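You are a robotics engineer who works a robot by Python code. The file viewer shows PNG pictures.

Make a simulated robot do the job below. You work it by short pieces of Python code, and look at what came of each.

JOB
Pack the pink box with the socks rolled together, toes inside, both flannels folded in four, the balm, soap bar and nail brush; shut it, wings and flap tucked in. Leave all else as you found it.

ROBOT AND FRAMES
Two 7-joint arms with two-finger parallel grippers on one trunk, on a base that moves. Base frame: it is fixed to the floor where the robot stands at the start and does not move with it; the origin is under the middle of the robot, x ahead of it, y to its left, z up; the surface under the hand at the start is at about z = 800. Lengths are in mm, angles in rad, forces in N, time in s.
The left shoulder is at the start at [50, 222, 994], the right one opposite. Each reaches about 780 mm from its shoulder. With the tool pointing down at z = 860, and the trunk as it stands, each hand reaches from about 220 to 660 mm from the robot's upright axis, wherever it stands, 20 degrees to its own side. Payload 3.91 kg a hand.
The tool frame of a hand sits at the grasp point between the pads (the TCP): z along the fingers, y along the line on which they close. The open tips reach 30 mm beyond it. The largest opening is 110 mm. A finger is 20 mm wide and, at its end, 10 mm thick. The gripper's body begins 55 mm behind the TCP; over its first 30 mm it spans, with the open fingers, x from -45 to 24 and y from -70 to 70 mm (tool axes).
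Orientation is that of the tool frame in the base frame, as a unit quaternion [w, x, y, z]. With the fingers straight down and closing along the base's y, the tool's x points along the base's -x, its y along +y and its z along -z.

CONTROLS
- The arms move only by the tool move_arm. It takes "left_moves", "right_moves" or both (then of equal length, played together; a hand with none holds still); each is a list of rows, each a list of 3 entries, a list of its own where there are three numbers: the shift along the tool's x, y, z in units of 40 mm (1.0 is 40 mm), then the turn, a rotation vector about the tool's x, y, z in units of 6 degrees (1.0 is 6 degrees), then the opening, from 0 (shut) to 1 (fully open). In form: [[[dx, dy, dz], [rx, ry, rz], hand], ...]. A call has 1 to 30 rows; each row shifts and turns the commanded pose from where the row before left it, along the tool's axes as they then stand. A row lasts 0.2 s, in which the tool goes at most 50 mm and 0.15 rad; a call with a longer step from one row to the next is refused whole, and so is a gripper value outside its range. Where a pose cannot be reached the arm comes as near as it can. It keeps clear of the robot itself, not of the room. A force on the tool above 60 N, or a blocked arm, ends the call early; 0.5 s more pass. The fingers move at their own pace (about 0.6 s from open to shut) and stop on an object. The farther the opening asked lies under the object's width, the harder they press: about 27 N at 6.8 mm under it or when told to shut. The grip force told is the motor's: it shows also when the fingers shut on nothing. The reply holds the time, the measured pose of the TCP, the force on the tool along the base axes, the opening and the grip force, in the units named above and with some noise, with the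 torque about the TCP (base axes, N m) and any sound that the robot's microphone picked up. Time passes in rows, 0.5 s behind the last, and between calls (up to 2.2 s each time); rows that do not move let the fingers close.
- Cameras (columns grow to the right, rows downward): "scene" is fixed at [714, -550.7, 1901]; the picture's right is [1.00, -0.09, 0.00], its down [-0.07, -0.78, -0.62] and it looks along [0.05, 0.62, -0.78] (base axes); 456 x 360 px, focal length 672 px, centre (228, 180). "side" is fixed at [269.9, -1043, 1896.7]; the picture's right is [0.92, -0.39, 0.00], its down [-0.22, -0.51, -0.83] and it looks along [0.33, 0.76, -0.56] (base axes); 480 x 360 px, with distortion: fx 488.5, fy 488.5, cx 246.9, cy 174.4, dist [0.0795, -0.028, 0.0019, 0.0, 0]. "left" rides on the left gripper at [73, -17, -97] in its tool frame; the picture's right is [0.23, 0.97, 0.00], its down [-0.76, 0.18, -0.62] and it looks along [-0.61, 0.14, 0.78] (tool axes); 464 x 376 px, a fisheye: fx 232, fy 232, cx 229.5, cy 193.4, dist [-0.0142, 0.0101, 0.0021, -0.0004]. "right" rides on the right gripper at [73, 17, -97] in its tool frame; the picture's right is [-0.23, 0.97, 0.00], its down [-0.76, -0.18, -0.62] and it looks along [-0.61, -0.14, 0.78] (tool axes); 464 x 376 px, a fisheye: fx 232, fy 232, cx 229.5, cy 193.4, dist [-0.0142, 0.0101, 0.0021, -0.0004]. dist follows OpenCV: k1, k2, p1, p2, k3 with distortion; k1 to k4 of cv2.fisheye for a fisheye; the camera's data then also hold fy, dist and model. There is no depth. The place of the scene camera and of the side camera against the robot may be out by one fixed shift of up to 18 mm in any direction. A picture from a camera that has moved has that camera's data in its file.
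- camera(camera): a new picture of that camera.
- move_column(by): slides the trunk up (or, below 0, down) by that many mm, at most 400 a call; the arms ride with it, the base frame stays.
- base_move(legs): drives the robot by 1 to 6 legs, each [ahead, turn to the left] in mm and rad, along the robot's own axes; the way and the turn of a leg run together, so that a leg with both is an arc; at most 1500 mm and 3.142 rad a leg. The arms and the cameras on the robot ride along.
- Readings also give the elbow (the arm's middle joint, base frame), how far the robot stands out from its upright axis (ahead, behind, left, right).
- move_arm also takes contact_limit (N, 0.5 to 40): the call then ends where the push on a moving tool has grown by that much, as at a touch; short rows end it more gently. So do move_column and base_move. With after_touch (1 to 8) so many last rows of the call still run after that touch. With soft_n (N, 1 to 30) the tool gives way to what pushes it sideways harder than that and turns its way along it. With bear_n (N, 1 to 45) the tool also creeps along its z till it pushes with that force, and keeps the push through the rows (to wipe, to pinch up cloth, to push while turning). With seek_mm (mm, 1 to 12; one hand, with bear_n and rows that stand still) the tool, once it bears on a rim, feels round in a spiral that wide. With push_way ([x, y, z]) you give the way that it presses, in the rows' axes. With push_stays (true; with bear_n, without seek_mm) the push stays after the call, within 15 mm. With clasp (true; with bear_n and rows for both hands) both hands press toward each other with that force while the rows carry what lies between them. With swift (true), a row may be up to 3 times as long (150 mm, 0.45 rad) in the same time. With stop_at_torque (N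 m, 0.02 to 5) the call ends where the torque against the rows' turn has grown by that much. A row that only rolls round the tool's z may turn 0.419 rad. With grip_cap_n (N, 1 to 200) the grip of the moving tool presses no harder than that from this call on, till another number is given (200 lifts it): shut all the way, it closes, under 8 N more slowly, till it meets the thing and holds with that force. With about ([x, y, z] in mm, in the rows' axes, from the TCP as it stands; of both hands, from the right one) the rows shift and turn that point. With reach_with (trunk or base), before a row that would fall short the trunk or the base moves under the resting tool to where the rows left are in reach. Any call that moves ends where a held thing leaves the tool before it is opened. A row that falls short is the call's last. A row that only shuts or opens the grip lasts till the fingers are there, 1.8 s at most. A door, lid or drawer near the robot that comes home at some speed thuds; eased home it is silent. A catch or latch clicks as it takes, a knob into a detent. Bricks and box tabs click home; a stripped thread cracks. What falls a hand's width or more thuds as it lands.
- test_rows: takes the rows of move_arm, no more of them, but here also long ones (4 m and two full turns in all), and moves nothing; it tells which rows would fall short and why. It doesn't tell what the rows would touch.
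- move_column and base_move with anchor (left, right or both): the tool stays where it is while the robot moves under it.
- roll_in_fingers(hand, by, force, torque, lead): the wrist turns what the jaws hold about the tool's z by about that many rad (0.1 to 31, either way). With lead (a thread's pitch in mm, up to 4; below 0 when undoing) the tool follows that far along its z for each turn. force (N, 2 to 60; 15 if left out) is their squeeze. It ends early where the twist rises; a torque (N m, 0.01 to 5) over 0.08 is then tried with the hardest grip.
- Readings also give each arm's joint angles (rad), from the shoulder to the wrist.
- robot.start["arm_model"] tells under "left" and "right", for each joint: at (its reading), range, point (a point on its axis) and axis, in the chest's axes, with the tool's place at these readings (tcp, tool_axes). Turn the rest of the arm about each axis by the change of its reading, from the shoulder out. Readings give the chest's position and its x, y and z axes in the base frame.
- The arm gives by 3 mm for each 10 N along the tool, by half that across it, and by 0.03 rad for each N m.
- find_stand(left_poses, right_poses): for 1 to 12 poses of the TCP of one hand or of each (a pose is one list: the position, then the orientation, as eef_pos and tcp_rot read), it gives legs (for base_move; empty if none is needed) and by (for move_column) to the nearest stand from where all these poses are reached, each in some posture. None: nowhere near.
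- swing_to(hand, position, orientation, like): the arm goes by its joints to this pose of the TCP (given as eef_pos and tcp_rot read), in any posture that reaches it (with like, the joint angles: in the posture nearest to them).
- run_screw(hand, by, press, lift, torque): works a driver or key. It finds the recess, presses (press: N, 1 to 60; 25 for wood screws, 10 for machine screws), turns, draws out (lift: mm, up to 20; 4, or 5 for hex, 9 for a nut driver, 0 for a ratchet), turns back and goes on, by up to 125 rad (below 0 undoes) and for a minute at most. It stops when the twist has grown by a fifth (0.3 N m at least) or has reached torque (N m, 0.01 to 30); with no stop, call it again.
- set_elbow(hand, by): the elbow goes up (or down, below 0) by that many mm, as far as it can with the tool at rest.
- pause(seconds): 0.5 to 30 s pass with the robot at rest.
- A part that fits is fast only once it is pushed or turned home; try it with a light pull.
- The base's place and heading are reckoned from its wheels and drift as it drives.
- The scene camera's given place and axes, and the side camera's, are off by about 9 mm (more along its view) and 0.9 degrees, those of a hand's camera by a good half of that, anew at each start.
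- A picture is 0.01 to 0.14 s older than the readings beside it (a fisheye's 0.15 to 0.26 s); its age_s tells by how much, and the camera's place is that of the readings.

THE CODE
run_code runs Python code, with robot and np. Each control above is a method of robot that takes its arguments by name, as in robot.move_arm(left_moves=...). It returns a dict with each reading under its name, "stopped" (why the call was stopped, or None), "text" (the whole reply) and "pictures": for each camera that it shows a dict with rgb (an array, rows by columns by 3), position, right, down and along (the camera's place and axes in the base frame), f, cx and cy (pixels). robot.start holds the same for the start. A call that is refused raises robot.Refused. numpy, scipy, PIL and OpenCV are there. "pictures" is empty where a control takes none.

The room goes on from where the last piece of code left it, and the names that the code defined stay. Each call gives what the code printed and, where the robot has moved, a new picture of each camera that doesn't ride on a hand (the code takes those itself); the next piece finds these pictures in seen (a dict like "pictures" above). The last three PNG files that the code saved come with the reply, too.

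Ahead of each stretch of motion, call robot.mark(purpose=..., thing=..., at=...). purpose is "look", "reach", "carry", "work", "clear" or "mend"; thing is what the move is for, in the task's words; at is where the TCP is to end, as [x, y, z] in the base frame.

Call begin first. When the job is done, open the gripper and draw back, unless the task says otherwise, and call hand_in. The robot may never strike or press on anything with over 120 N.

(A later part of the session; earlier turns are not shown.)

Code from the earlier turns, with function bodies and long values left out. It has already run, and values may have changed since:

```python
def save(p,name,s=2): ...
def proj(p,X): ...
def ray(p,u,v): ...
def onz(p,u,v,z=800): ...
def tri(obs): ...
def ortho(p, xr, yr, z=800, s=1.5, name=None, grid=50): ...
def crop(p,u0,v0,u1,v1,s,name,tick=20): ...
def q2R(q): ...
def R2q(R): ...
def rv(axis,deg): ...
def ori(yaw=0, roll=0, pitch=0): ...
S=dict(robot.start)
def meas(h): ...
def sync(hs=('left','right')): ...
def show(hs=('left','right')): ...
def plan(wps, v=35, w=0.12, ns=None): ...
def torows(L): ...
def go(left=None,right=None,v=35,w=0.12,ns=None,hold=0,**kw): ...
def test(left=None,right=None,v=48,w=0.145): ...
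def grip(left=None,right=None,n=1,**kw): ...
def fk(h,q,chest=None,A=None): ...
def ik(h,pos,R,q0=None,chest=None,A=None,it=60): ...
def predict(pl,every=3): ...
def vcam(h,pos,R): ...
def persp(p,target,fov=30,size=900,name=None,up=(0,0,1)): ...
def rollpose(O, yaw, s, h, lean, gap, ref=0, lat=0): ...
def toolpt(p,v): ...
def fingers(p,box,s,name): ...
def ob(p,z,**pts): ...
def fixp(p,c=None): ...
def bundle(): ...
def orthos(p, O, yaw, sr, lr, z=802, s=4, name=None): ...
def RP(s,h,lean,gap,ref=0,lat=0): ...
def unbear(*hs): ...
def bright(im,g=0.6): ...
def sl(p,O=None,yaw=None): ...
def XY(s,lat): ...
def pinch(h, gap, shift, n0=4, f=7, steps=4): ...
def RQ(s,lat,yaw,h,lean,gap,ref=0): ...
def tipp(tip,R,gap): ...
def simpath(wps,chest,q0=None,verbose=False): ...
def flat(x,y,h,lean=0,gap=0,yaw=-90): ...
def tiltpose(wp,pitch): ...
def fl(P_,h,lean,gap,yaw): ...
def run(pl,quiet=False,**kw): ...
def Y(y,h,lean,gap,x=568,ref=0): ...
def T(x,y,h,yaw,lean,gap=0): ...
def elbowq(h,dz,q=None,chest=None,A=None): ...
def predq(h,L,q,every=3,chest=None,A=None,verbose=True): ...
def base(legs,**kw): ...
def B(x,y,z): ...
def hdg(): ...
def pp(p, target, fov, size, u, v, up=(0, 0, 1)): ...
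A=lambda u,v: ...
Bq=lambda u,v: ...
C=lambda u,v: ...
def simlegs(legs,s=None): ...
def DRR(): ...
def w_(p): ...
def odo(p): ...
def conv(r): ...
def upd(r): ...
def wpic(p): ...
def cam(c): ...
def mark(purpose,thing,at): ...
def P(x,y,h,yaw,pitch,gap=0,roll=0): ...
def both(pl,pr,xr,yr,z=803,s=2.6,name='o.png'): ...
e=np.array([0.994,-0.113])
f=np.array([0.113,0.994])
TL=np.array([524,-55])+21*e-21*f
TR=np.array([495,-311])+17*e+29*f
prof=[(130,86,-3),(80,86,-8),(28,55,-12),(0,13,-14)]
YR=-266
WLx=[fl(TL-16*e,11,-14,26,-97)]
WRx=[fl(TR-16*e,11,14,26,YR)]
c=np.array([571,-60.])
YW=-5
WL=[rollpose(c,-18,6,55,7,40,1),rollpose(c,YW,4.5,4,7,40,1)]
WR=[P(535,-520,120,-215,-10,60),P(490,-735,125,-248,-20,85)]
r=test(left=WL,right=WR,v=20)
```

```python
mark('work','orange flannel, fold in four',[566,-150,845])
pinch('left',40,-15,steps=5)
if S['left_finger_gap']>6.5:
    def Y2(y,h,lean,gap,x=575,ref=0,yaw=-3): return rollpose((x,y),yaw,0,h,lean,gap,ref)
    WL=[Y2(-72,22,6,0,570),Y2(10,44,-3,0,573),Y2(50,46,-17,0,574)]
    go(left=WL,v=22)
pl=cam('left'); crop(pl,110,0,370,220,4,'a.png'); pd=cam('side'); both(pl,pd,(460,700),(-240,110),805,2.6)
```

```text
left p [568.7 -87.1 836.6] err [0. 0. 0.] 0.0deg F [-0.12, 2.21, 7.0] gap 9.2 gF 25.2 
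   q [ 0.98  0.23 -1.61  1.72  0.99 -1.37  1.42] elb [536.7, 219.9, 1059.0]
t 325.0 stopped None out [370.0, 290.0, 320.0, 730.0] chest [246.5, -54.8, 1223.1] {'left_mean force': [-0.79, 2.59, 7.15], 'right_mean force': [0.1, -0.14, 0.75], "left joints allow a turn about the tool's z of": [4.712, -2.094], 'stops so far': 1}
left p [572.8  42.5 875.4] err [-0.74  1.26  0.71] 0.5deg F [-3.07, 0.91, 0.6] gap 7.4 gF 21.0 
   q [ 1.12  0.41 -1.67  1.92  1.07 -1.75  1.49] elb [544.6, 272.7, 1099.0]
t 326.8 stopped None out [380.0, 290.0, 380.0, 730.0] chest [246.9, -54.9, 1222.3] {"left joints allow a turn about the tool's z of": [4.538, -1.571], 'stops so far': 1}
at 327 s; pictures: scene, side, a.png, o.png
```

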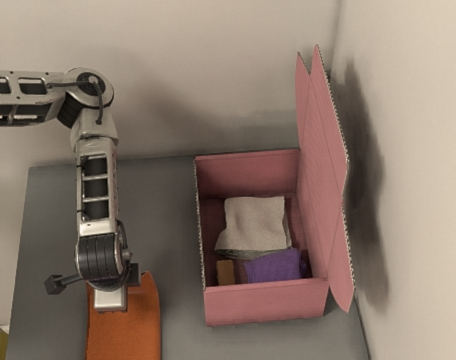

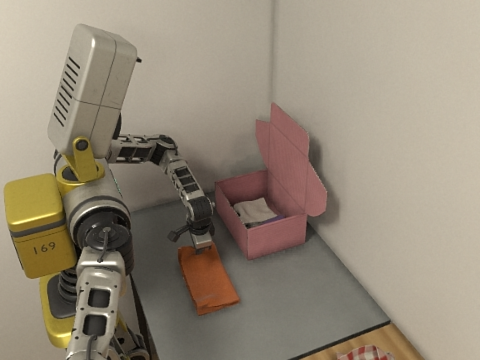

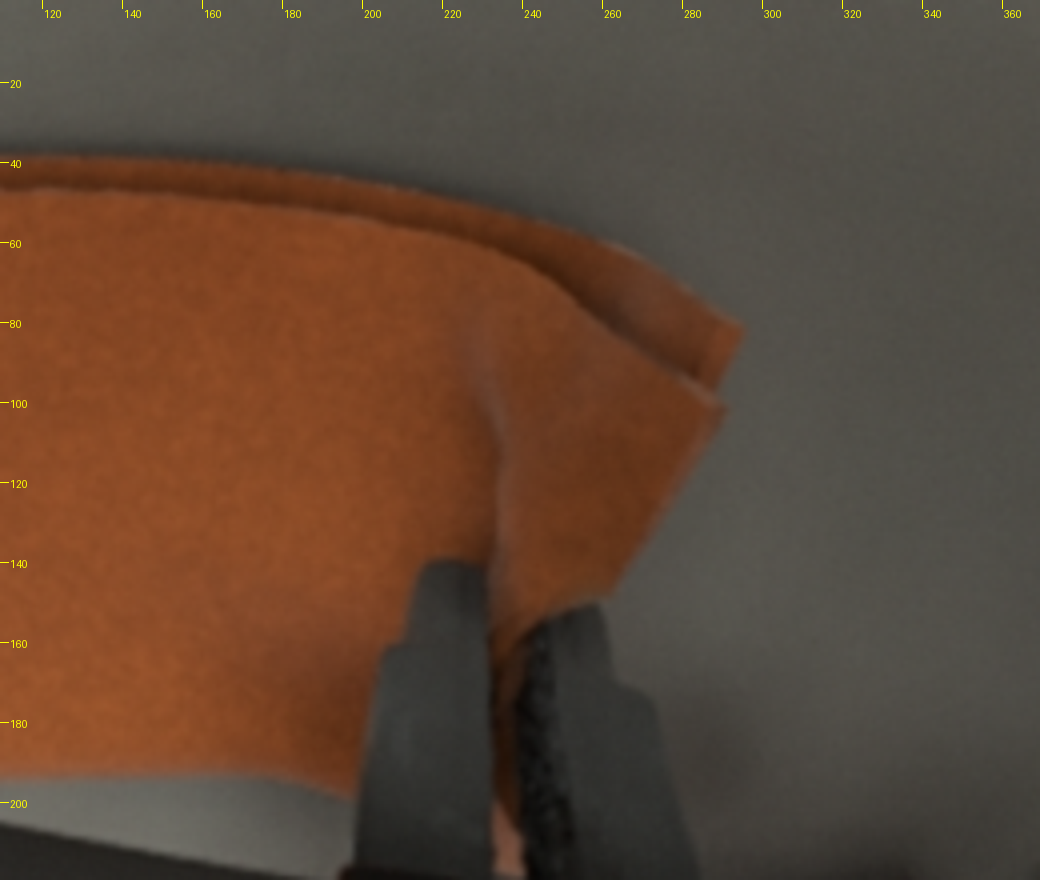

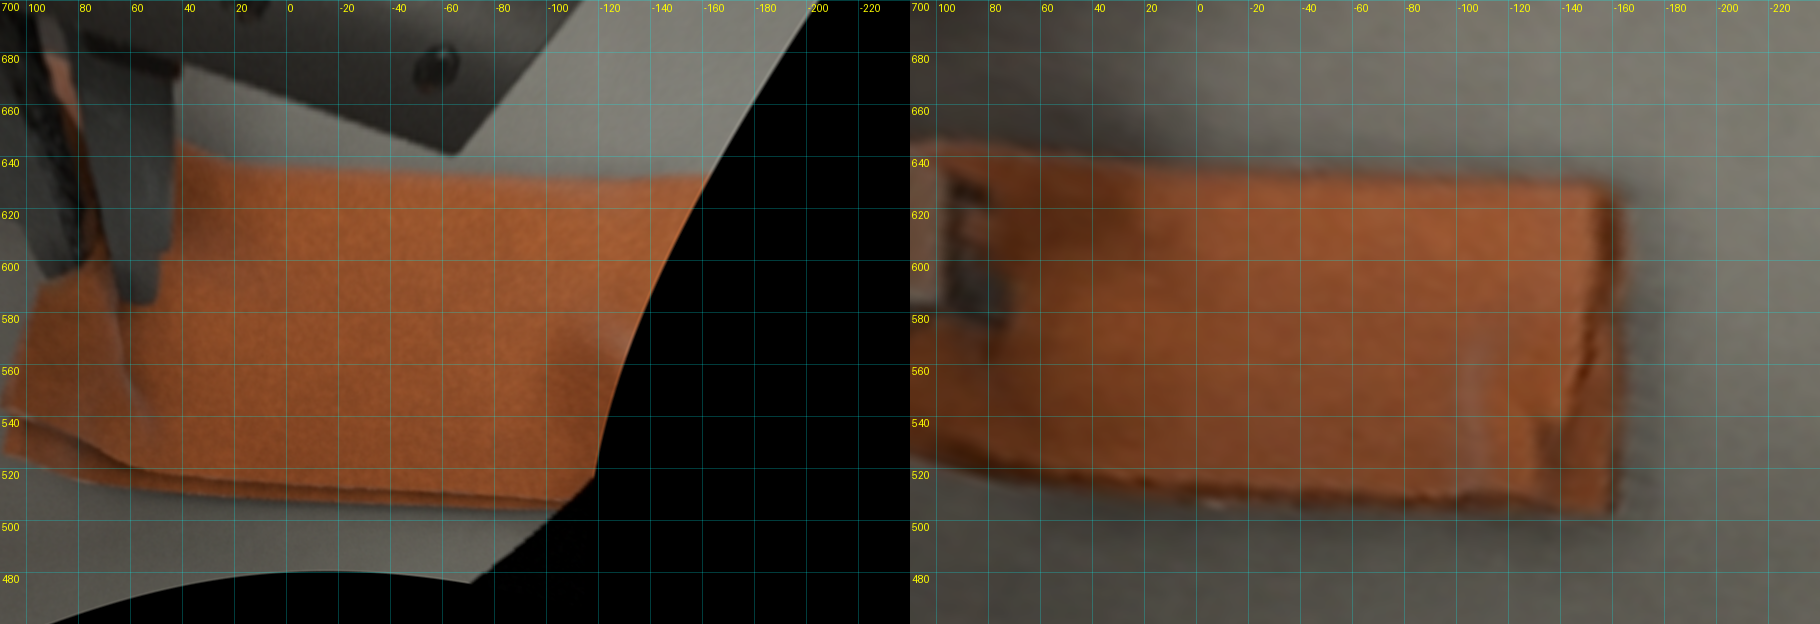

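```python
WL=[Y2(17,84,-20,0,573),Y2(-40,92,-24,0,570),Y2(-95,60,-27,0,568),Y2(-131,20,-24,0,566)]
r=test(left=WL+[Y2(-172,18,0,28,565,1)],v=20)
if 'every' in r['text']:
    go(left=WL,v=18)
pl=cam('left'); crop(pl,110,0,370,220,4,'a.png'); pd=cam('side'); ortho(pl,(460,700),(-240,40),810,3,'b.png',20); crop(pd,180,260,260,330,12,'c.png',10)
```

```text
15 rows: every row is in reach
left p [ 565.4 -142.3  847.8] err [0.04 0.89 0.39] 0.5deg F [-1.25, 1.45, 2.3] gap 7.2 gF 20.2 
   q [ 1.17 -0.34 -1.88  1.14  1.28 -1.69  1.53] elb [544.6, 53.5, 1112.0]
t 330.0 stopped None out [370.0, 290.0, 290.0, 730.0] chest [246.9, -54.8, 1223.8] {"left joints allow a turn about the tool's z of": [4.538, -1.571], 'stops so far': 1}
at 330 s; pictures: scene, side, a.png, b.png, c.png
```

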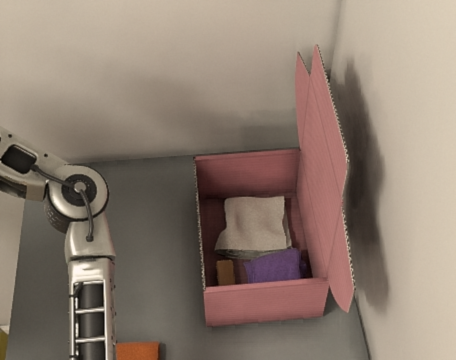

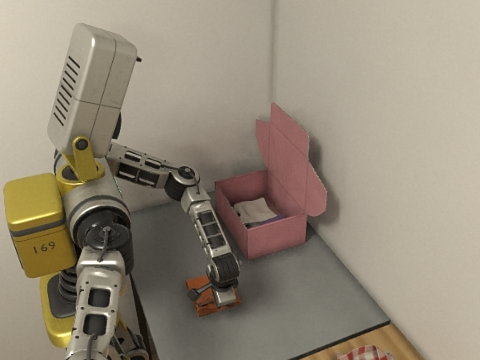

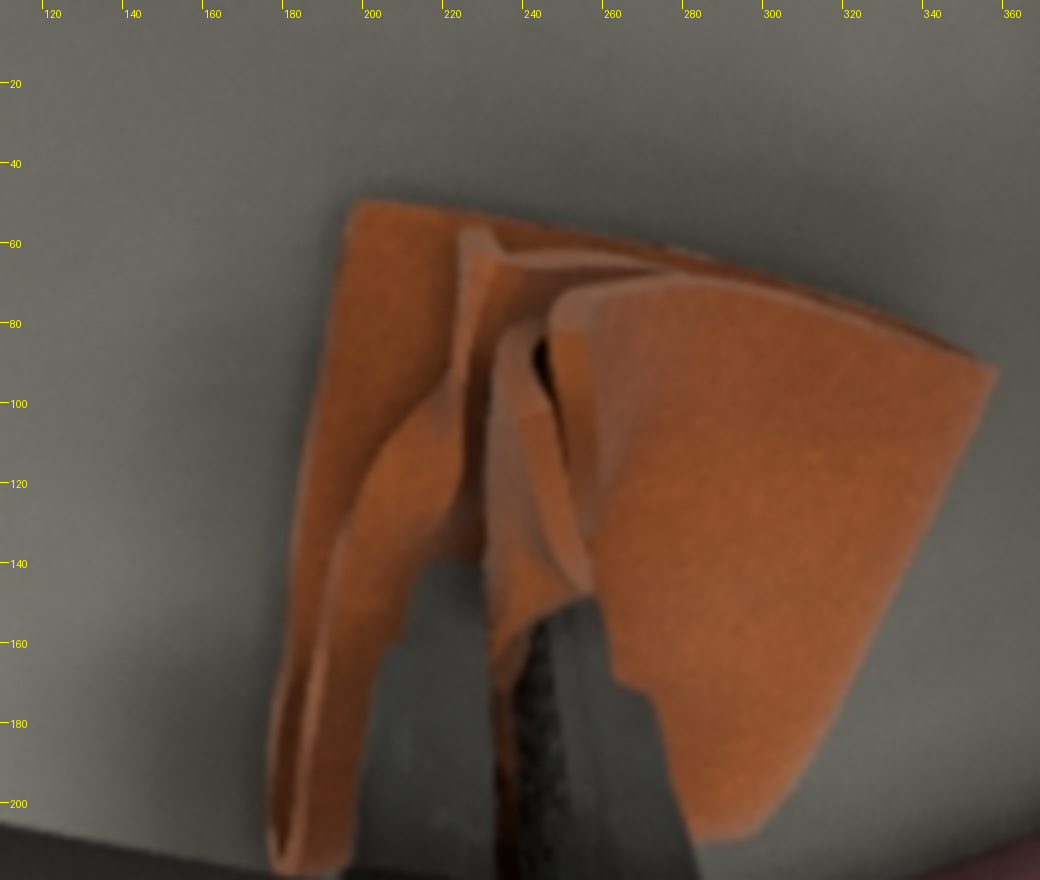

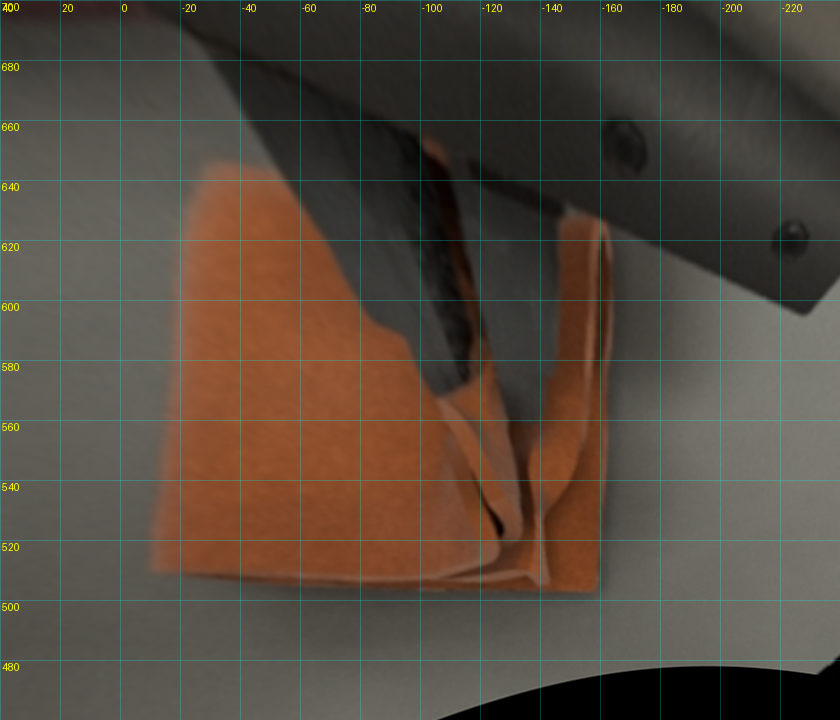

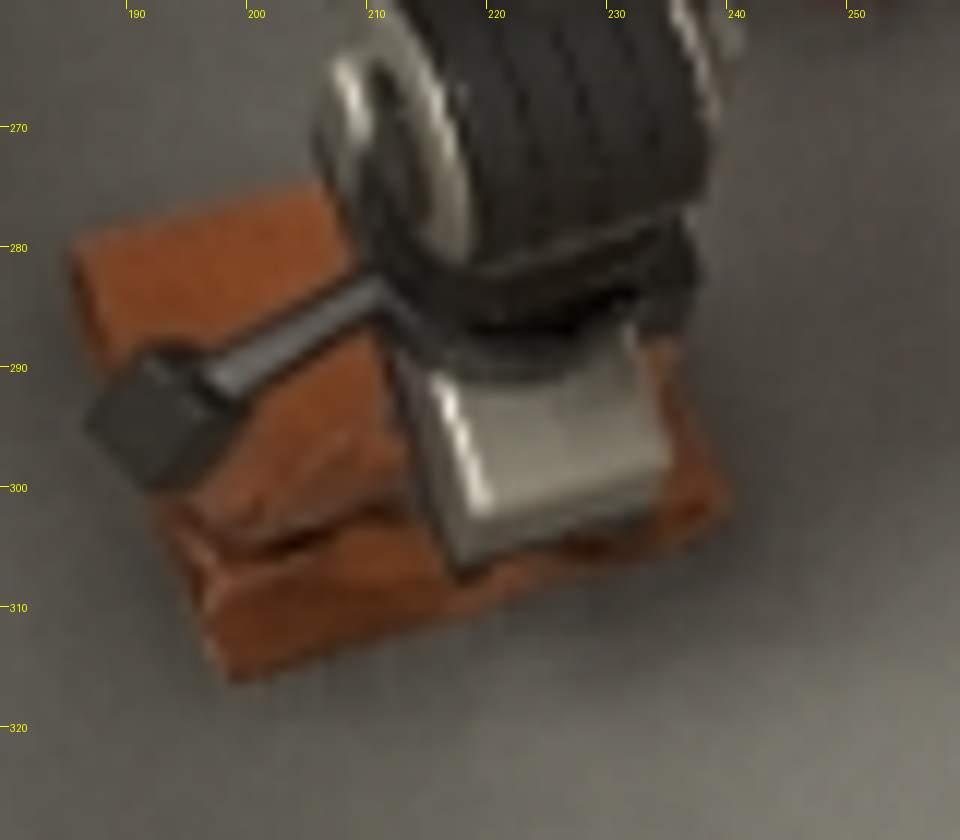

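```python
mark('clear','orange flannel folded in four',[566,-85,900])
WL=[Y2(-128,21,-12,20,566,1),Y2(-130,20,-4,28,566,1),Y2(-149,19,0,28,565,1),Y2(-169,19,3,28,565,1),Y2(-171,46,4,30,565,1),Y2(-85,85,4,40,568)]
r=test(left=WL,v=20)
if 'every' in r['text']:
    go(left=WL,ns=[2,1,2,2,1.5,4])
pl=cam('left'); crop(pl,60,0,340,220,4,'a.png'); pd=cam('side'); both(pl,pd,(460,700),(-240,10),810,3); crop(pd,180,260,260,330,12,'c.png',10)
```

```text
11 rows: every row is in reach
left p [567.9 -81.7 915.3] err [-0.21  1.21  0.37] 0.5deg F [-1.38, 0.65, 0.3] gap 40.2 gF 0.1 
   q [ 1.27  0.23 -1.68  1.86  1.24 -1.41  1.6 ] elb [573.7, 219.6, 1134.0]
t 333.0 stopped None out [390.0, 290.0, 320.0, 730.0] chest [246.8, -55.1, 1222.9] {"left joints allow a turn about the tool's z of": [4.538, -1.745], 'stops so far': 1}
at 333 s; pictures: scene, side, a.png, o.png, c.png
```

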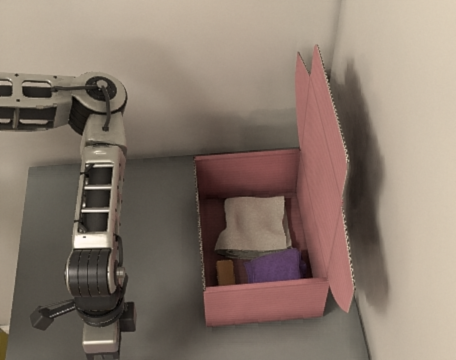

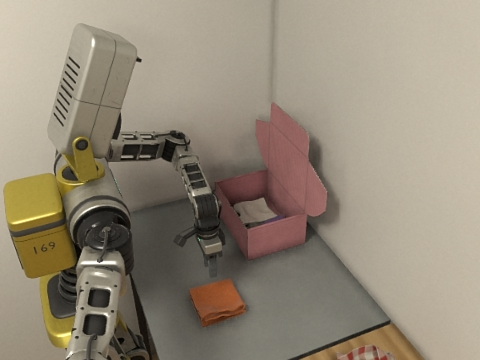

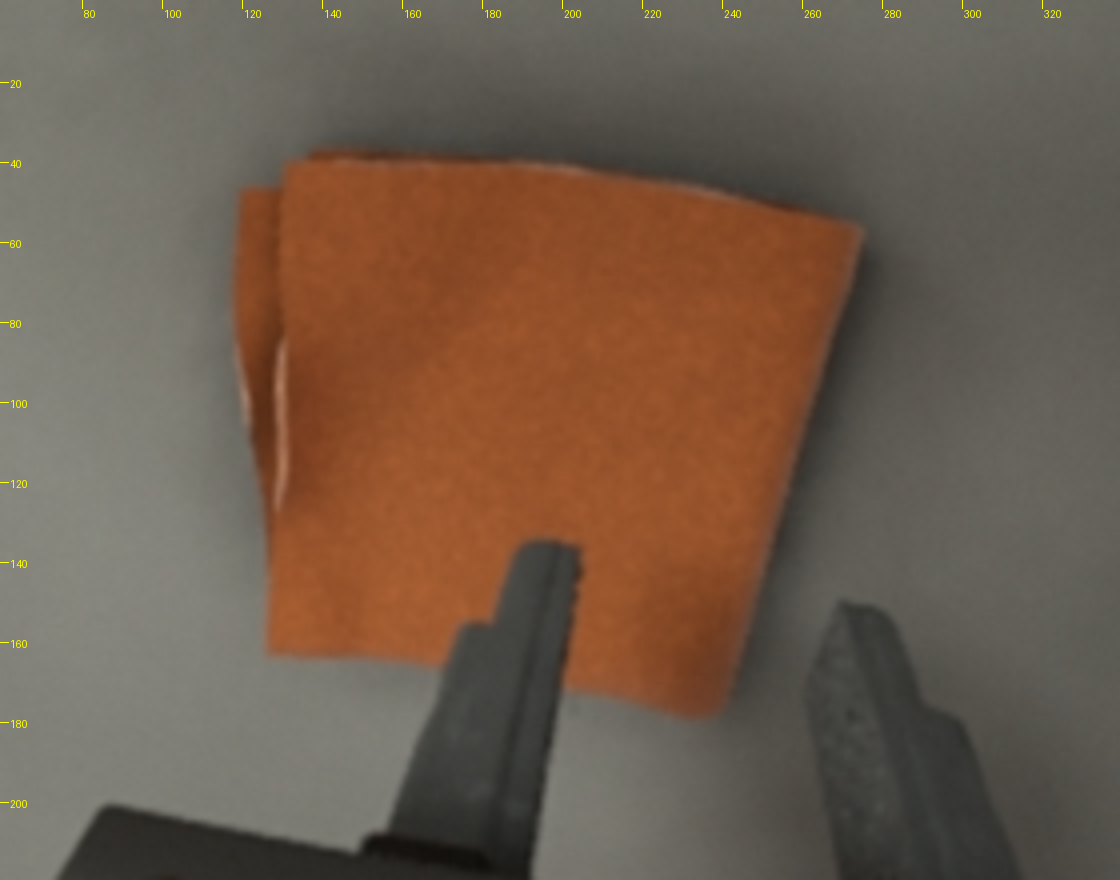

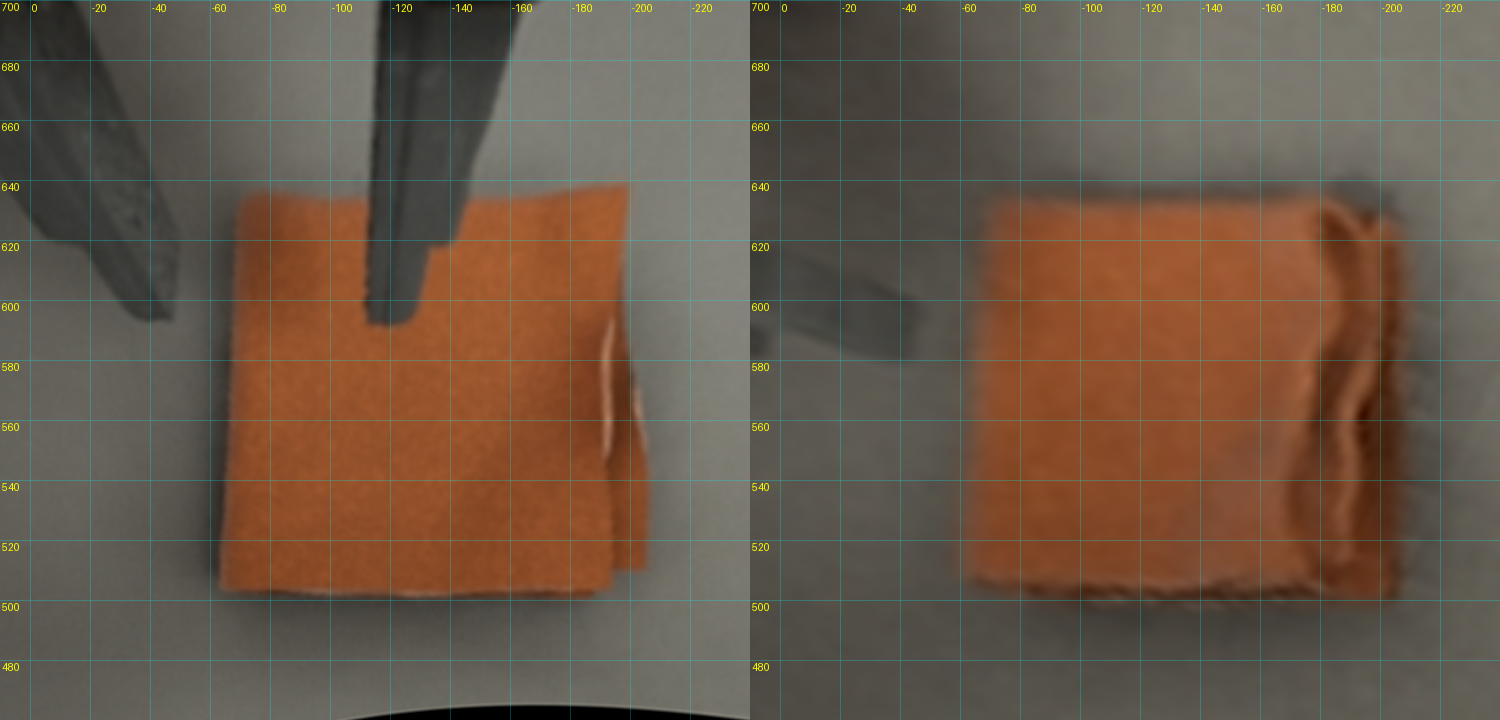

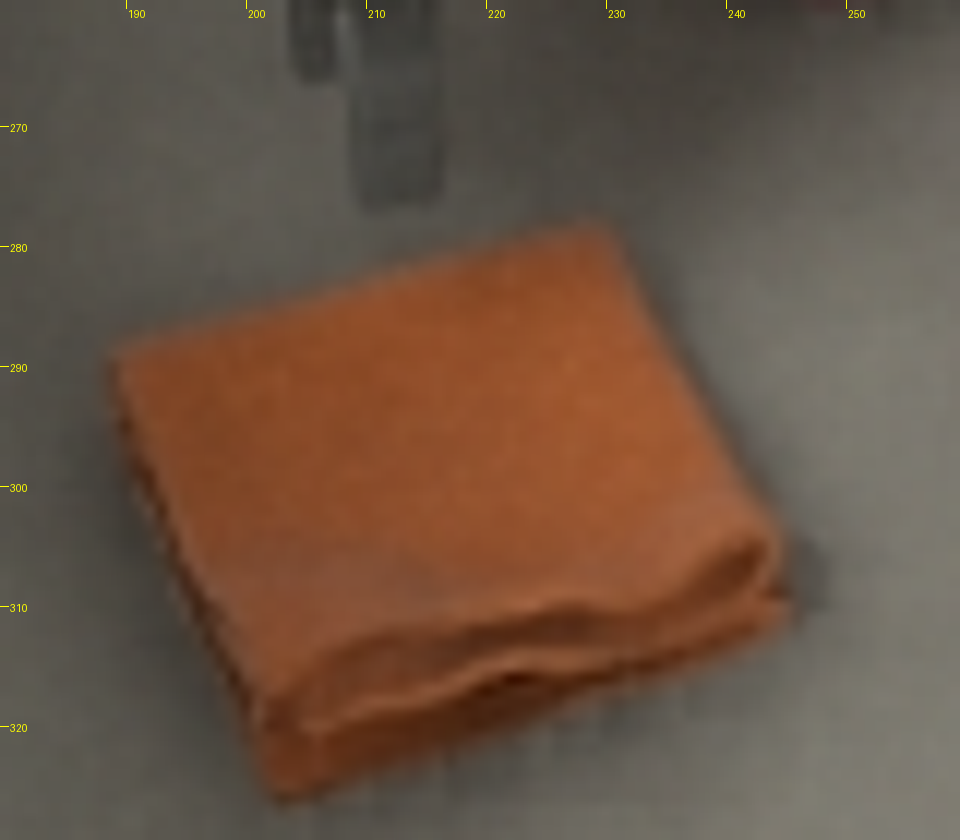

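```python
sync(['left'])
WL=[Y2(-58,40,10,44,568,1),Y2(-61,4,10,44,568,1)]
mark('reach','folded orange flannel',WL[-1][0])
go(left=WL,v=20)
pinch('left',44,-14,steps=5)
pl=cam('left'); crop(pl,90,0,370,220,4,'a.png')
wp=[T(572,-105,95,0,12),T(640,-100,225,20,10),T(770,10,248,55,12),T(855,145,240,85,16),T(872,184,215,90,20)]
pl_c=plan({'left':wp+[T(890,186,164,90,23),T(860,186,110,90,18),T(797,186,48,90,6)]},35,0.12)
for dz in (0,-50,-90):
    q,e_=elbowq('left',dz); print(dz,e_.round()); predq('left',pl_c['left'],q,verbose=False)
```

```text
left p [567.3 -77.5 837.9] err [ 0.16 -0.07  0.54] 0.1deg F [-1.87, 0.97, 5.2] gap 43.2 gF 0.0 
   q [ 1.13  0.28 -1.78  1.77  1.08 -1.19  1.53] elb [554.2, 235.3, 1095.0]
t 334.1 stopped None out [380.0, 290.0, 340.0, 730.0] chest [246.7, -54.8, 1223.9] {"left joints allow a turn about the tool's z of": [4.712, -2.094], 'stops so far': 1}
left p [566.3 -92.1 840.7] err [0. 0. 0.] 0.0deg F [-1.07, 3.54, 6.6] gap 12.8 gF 24.5 
   q [ 1.12  0.23 -1.77  1.75  1.08 -1.2   1.54] elb [555.8, 222.2, 1093.0]
t 336.6 stopped None out [380.0, 290.0, 330.0, 730.0] chest [246.5, -54.8, 1223.7] {'left_mean force': [-1.08, 3.45, 7.36], 'right_mean force': [0.27, 0.27, 1.1], "left joints allow a turn about the tool's z of": [4.712, -2.094], 'stops so far': 1}
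0 [ 556.  222. 1093.]
  worst 0.000 elb min [ 530.  219. 1091.] max [ 586.  325. 1214.] qmin [ 1.12  0.22 -1.77  1.13  1.08 -1.57  1.54] qmax [ 1.52  0.61 -1.37  1.9   1.46 -1.2   2.17]
-50 [ 523.  226. 1043.]
  worst 0.000 elb min [ 515.  200. 1042.] max [ 578.  313. 1165.] qmin [ 0.9   0.15 -1.53  1.13  0.93 -1.79  1.42] qmax [ 1.32  0.55 -1.    1.9   1.25 -1.36  2.09]
-90 [ 488.  218. 1003.]
  worst 0.001 elb min [ 487.  171. 1002.] max [ 567.  288. 1130.] qmin [ 0.7   0.05 -1.32  1.13  0.7  -1.99  1.29] qmax [ 1.18  0.45 -0.69  1.9   1.05 -1.48  1.98]
at 337 s; pictures: scene, side, a.png
```

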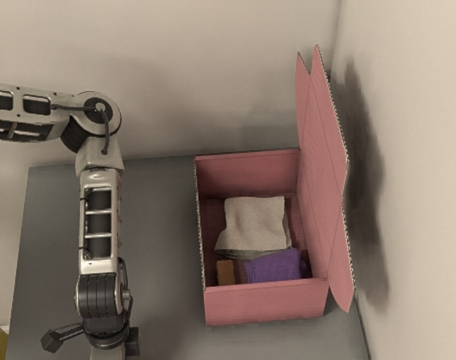

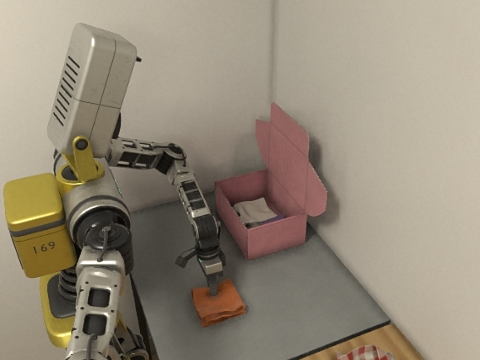

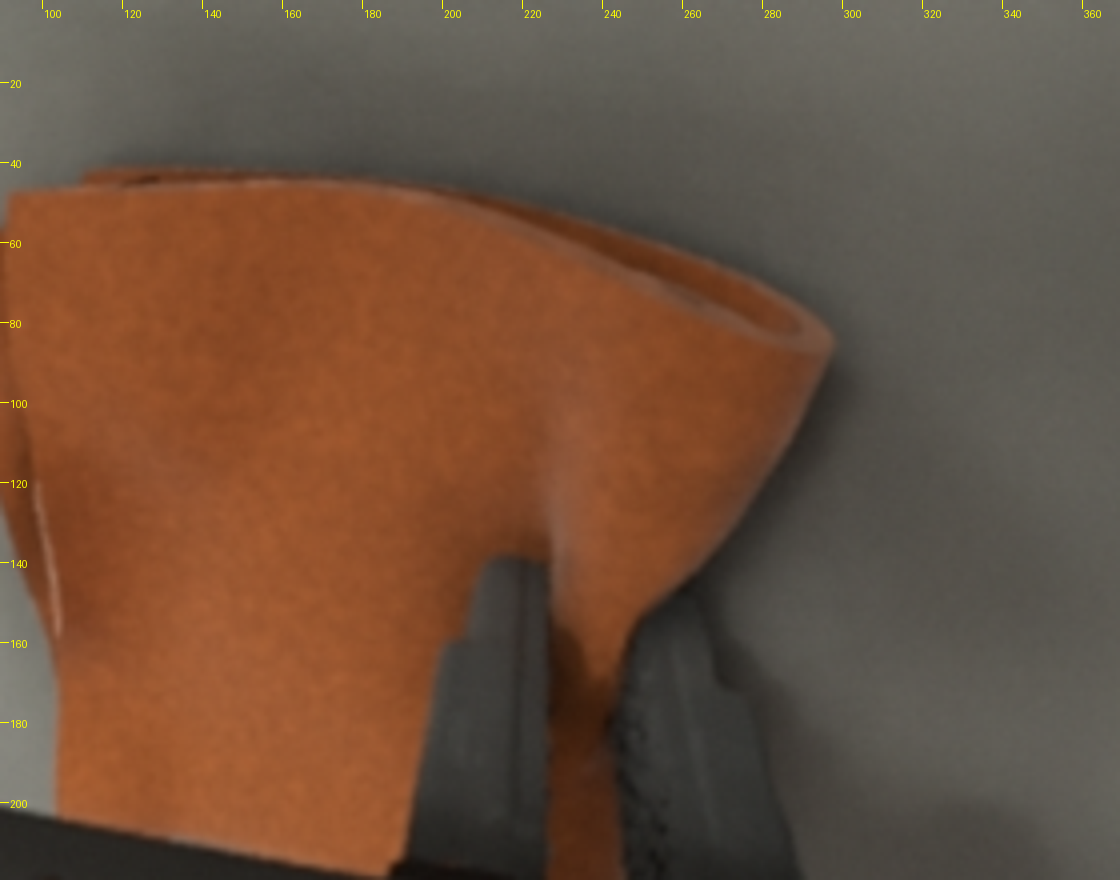

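```python
mark('carry','folded orange flannel',[795,186,878])
r=robot.set_elbow(hand='left',by=-80); upd(r)
wp=[T(572,-108,95,0,12),T(640,-100,225,22,12),T(770,10,250,58,17),T(858,145,242,86,20),T(878,184,205,90,22)]
go(left=wp,v=35,w=0.12)
save(cam('left'),'l.png',2)
ps=cam('scene'); crop(ps,170,30,400,340,3,'s.png')
```

```text
left p [ 866.9  186.3 1033.4] err [0.14 2.3  0.58] 0.5deg F [-3.49, 0.23, 0.7] gap 8.6 gF 25.3 
   q [ 1.24  0.55 -1.02  1.22  0.97 -1.48  2.08] elb [544.0, 311.7, 1149.0]
t 342.0 stopped None out [660.0, 290.0, 440.0, 730.0] chest [246.9, -55.0, 1223.5] {"left joints allow a turn about the tool's z of": [5.061, -1.745], 'stops so far': 1}
at 343 s; pictures: scene, side, l.png, s.png
```

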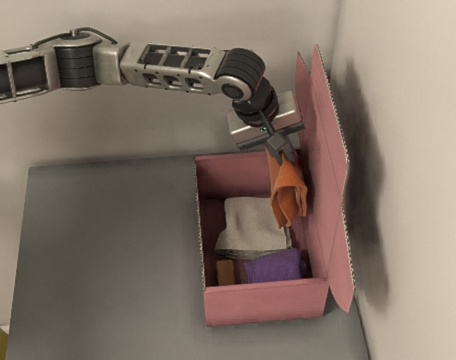

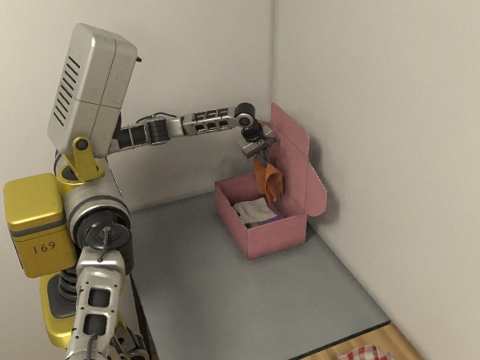

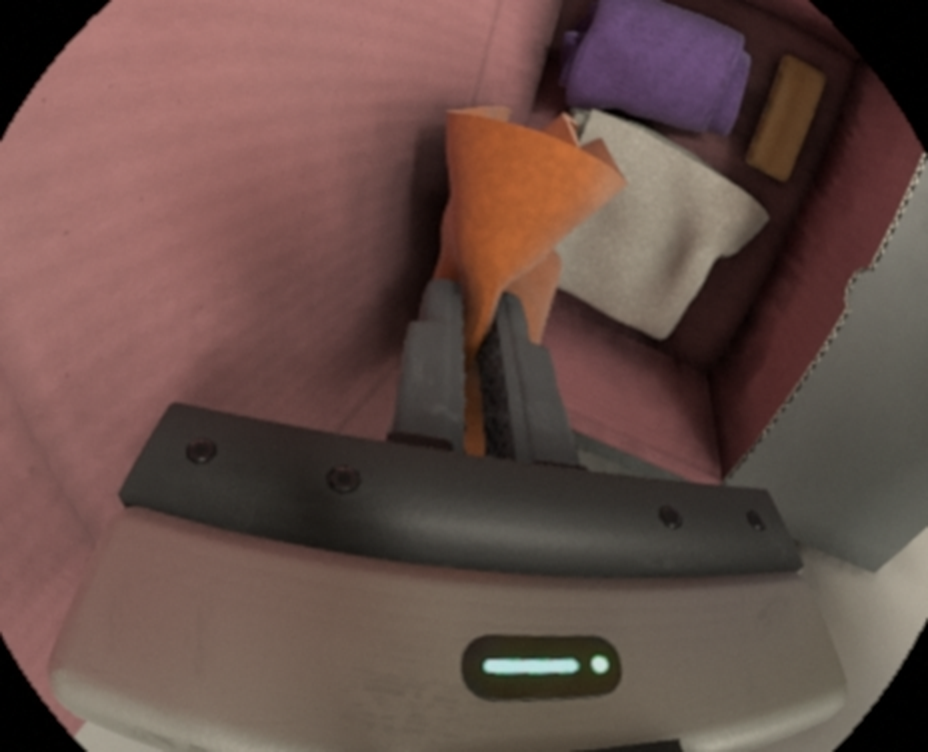

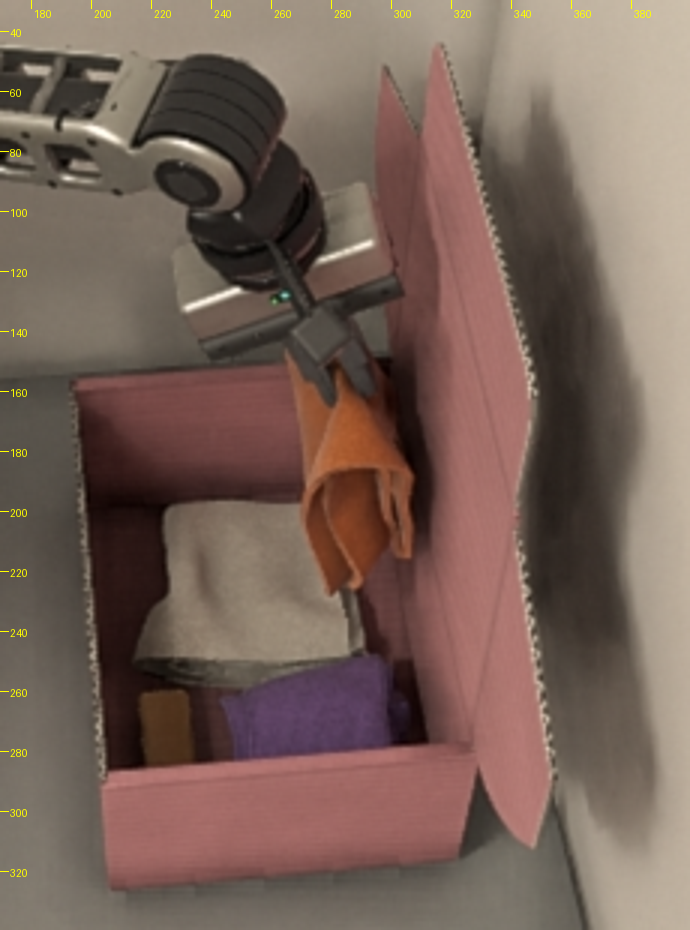

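```python
wp=[T(882,185,165,90,22),T(875,185,138,90,21),T(851,185,110,90,18),T(825,185,83,90,13),T(805,185,66,90,9)]
pl=plan({'left':wp},16,0.10); predq('left',pl['left'],np.array(S['left_joint angles']),verbose=False)
run(pl)
save(cam('left'),'l.png',2)
ps=cam('scene'); crop(ps,170,110,350,340,4,'s.png')
```

```text
worst 0.001 elb min [ 515.  307. 1093.] max [ 544.  319. 1148.] qmin [ 1.01  0.53 -1.08  1.17  0.94 -1.48  2.08] qmax [ 1.24  0.58 -1.01  1.26  1.   -1.36  2.12]
left p [800.  186.4 897.1] err [-0.31  1.4   1.47] 0.3deg F [-1.16, 1.14, -0.2] gap 8.4 gF 25.2 
   q [ 0.99  0.57 -1.04  1.26  0.97 -1.46  2.11] elb [514.2, 317.8, 1090.0]
t 345.7 stopped None out [600.0, 290.0, 440.0, 730.0] chest [246.8, -54.8, 1223.5] {"left joints allow a turn about the tool's z of": [5.236, -1.745], 'stops so far': 1}
at 346 s; pictures: scene, side, l.png, s.png
```

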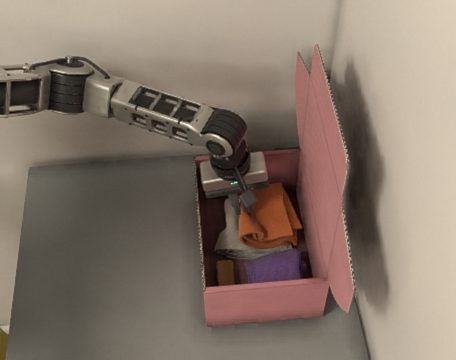

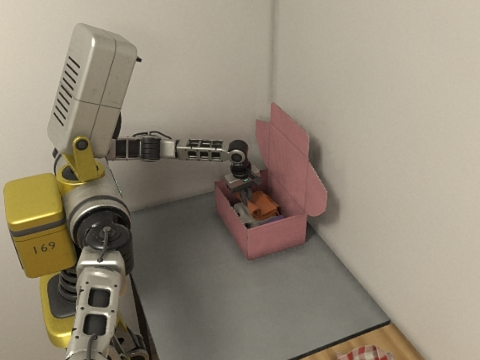

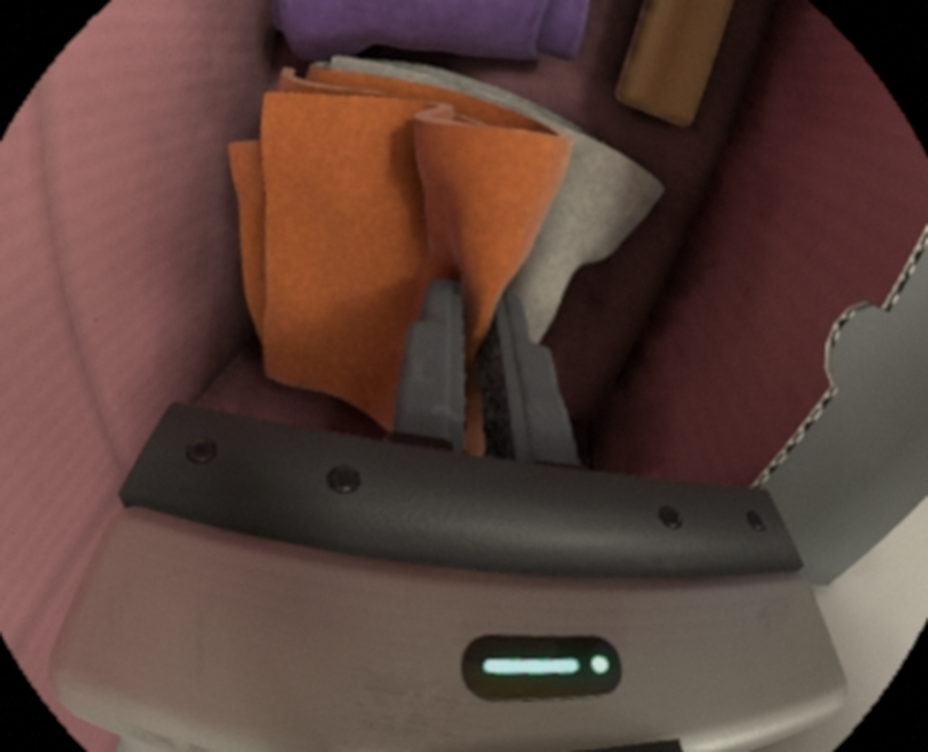

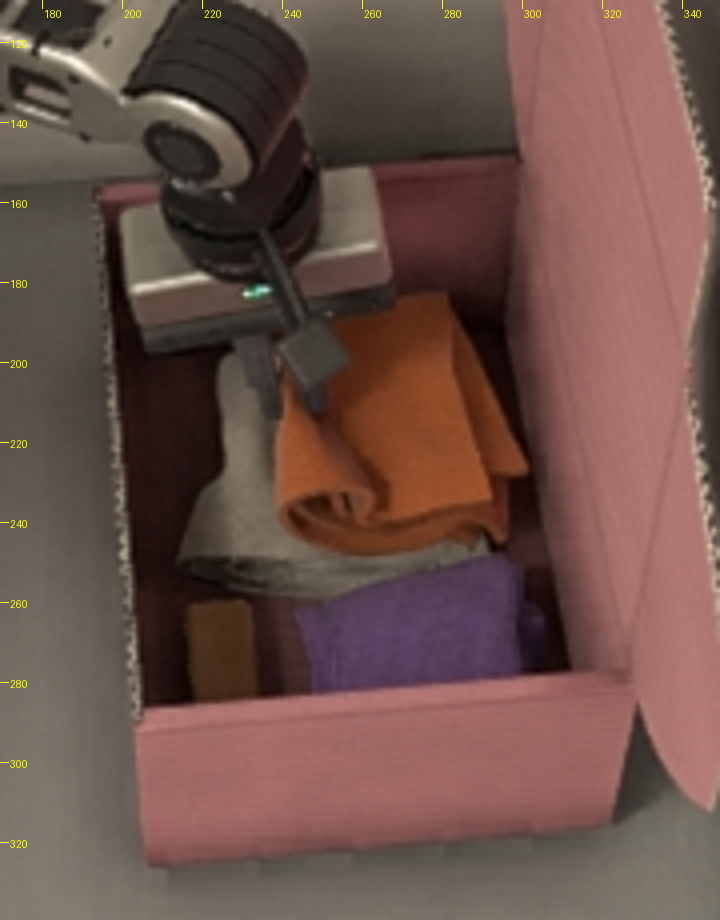

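```python
wp=[T(790,183,60,90,9),T(776,181,54,90,8)]
go(left=wp,v=12,w=0.08)
save(cam('left'),'l.png',2)
ps=cam('scene'); crop(ps,170,110,350,340,4,'s.png')
```

```text
Traceback (most recent call last):
  File "code156", line 3, in <module>
    go(left=wp,v=12,w=0.08)
    ~~^^^^^^^^^^^^^^^^^^^^^
  File "code5", line 77, in go
    return run(pl,**kw)
  File "code82", line 9, in run
    if ym>max(ELB_MAX,y0+2): raise RuntimeError('left elbow would go to y=%.0f'%ym)
                             ^^^^^^^^^^^^^^^^^^^^^^^^^^^^^^^^^^^^^^^^^^^^^^^^^^^^^^
RuntimeError: left elbow would go to y=331
at 346 s; pictures: none, as the robot has not moved
```

```python
r=robot.set_elbow(hand='left',by=-55); upd(r)
wp=[T(790,183,60,90,9),T(776,181,54,90,8)]
go(left=wp,v=12,w=0.08)
save(cam('left'),'l.png',2)
ps=cam('scene'); crop(ps,170,110,350,340,4,'s.png')
```

```text
left p [771.1 182.9 885.1] err [-0.72  1.9   1.39] 0.1deg F [-1.18, 0.64, 1.6] gap 8.4 gF 25.6 
   q [ 0.7   0.44 -0.58  1.39  0.64 -1.67  1.98] elb [480.1, 287.1, 1023.0]
t 348.1 stopped None out [580.0, 290.0, 410.0, 730.0] chest [246.7, -54.7, 1222.9] {"left joints allow a turn about the tool's z of": [5.236, -1.745], 'stops so far': 1}
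at 348 s; pictures: scene, side, l.png, s.png
```

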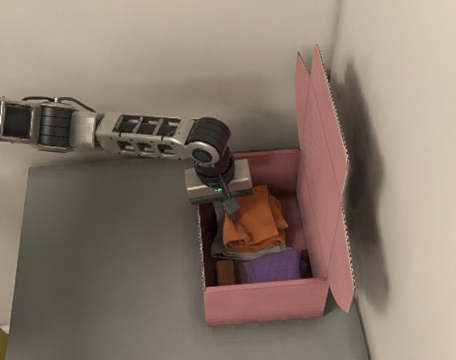

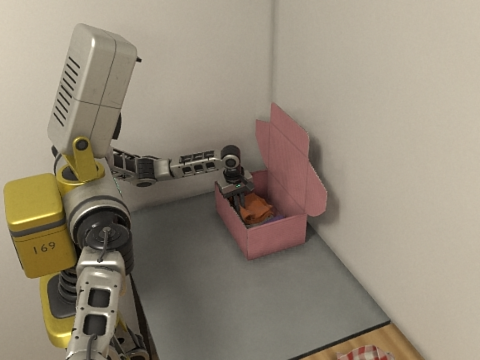

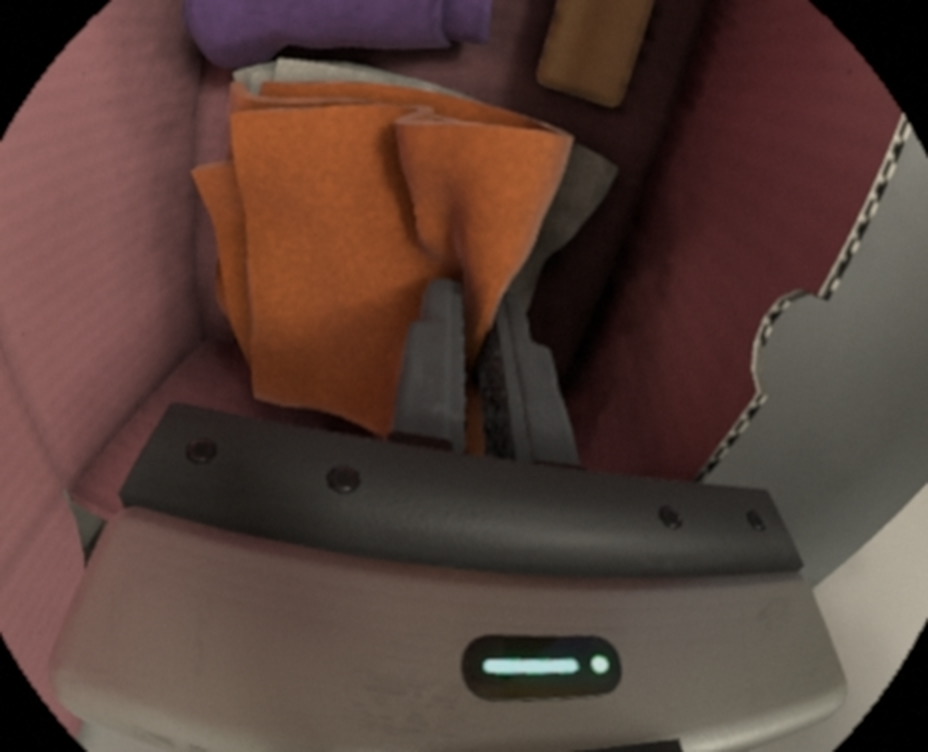

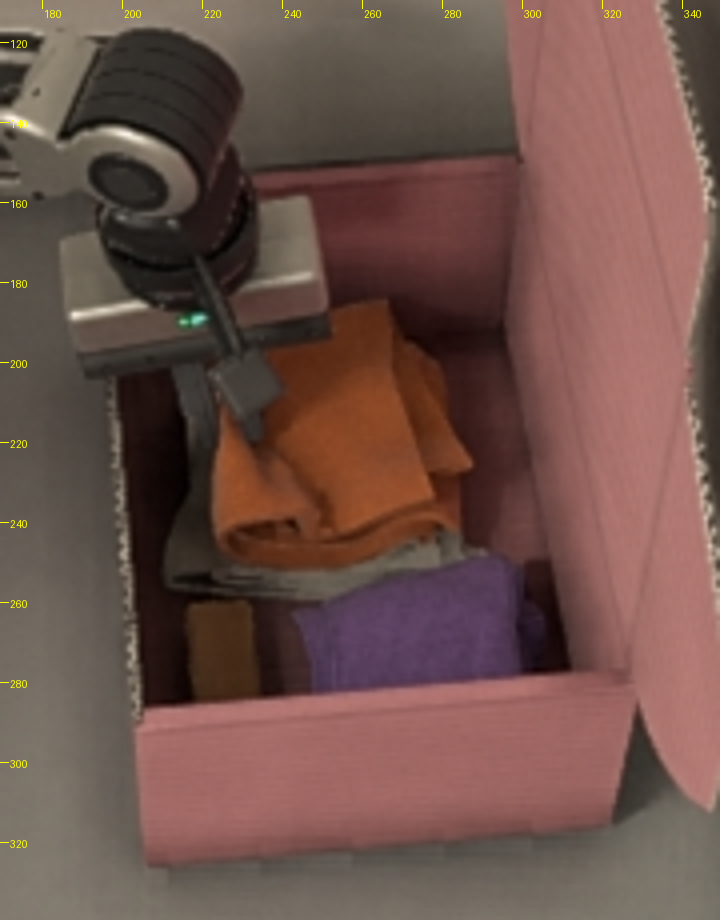

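```python
mark('clear','folded orange flannel',[780,170,1000])
go(left=[T(772,181,55,90,6,22),T(768,181,58,90,5,34)],ns=[2,2],hold=1)
go(left=[T(768,181,100,90,5,36),T(780,170,165,90,10,36)],v=30)
pl=cam('left'); save(pl,'l.png',2)
ps=cam('scene'); crop(ps,170,110,350,340,4,'s.png'); both(pl,ps,(700,940),(-20,300),845,2.5)
```

```text
left p [764.9 182.7 889.6] err [-0.49  1.7   1.71] 0.3deg F [-0.29, 0.31, 2.0] gap 33.6 gF 0.0 
   q [ 0.71  0.43 -0.58  1.38  0.66 -1.73  1.98] elb [484.1, 285.9, 1026.0]
t 349.2 stopped None out [570.0, 290.0, 410.0, 730.0] chest [246.9, -54.9, 1222.9] {"left joints allow a turn about the tool's z of": [5.236, -1.745], 'stops so far': 1}
left p [774.1 170.8 996.3] err [-0.69  0.8   1.76] 0.5deg F [-1.91, 2.37, 0.9] gap 36.4 gF 0.0 
   q [ 0.9   0.49 -0.63  1.53  0.78 -1.89  2.11] elb [511.6, 299.9, 1068.0]
t 350.5 stopped None out [580.0, 290.0, 420.0, 730.0] chest [246.9, -54.9, 1222.9] {"left joints allow a turn about the tool's z of": [5.236, -1.047], 'stops so far': 1}
at 350 s; pictures: scene, side, l.png, s.png, o.png
```

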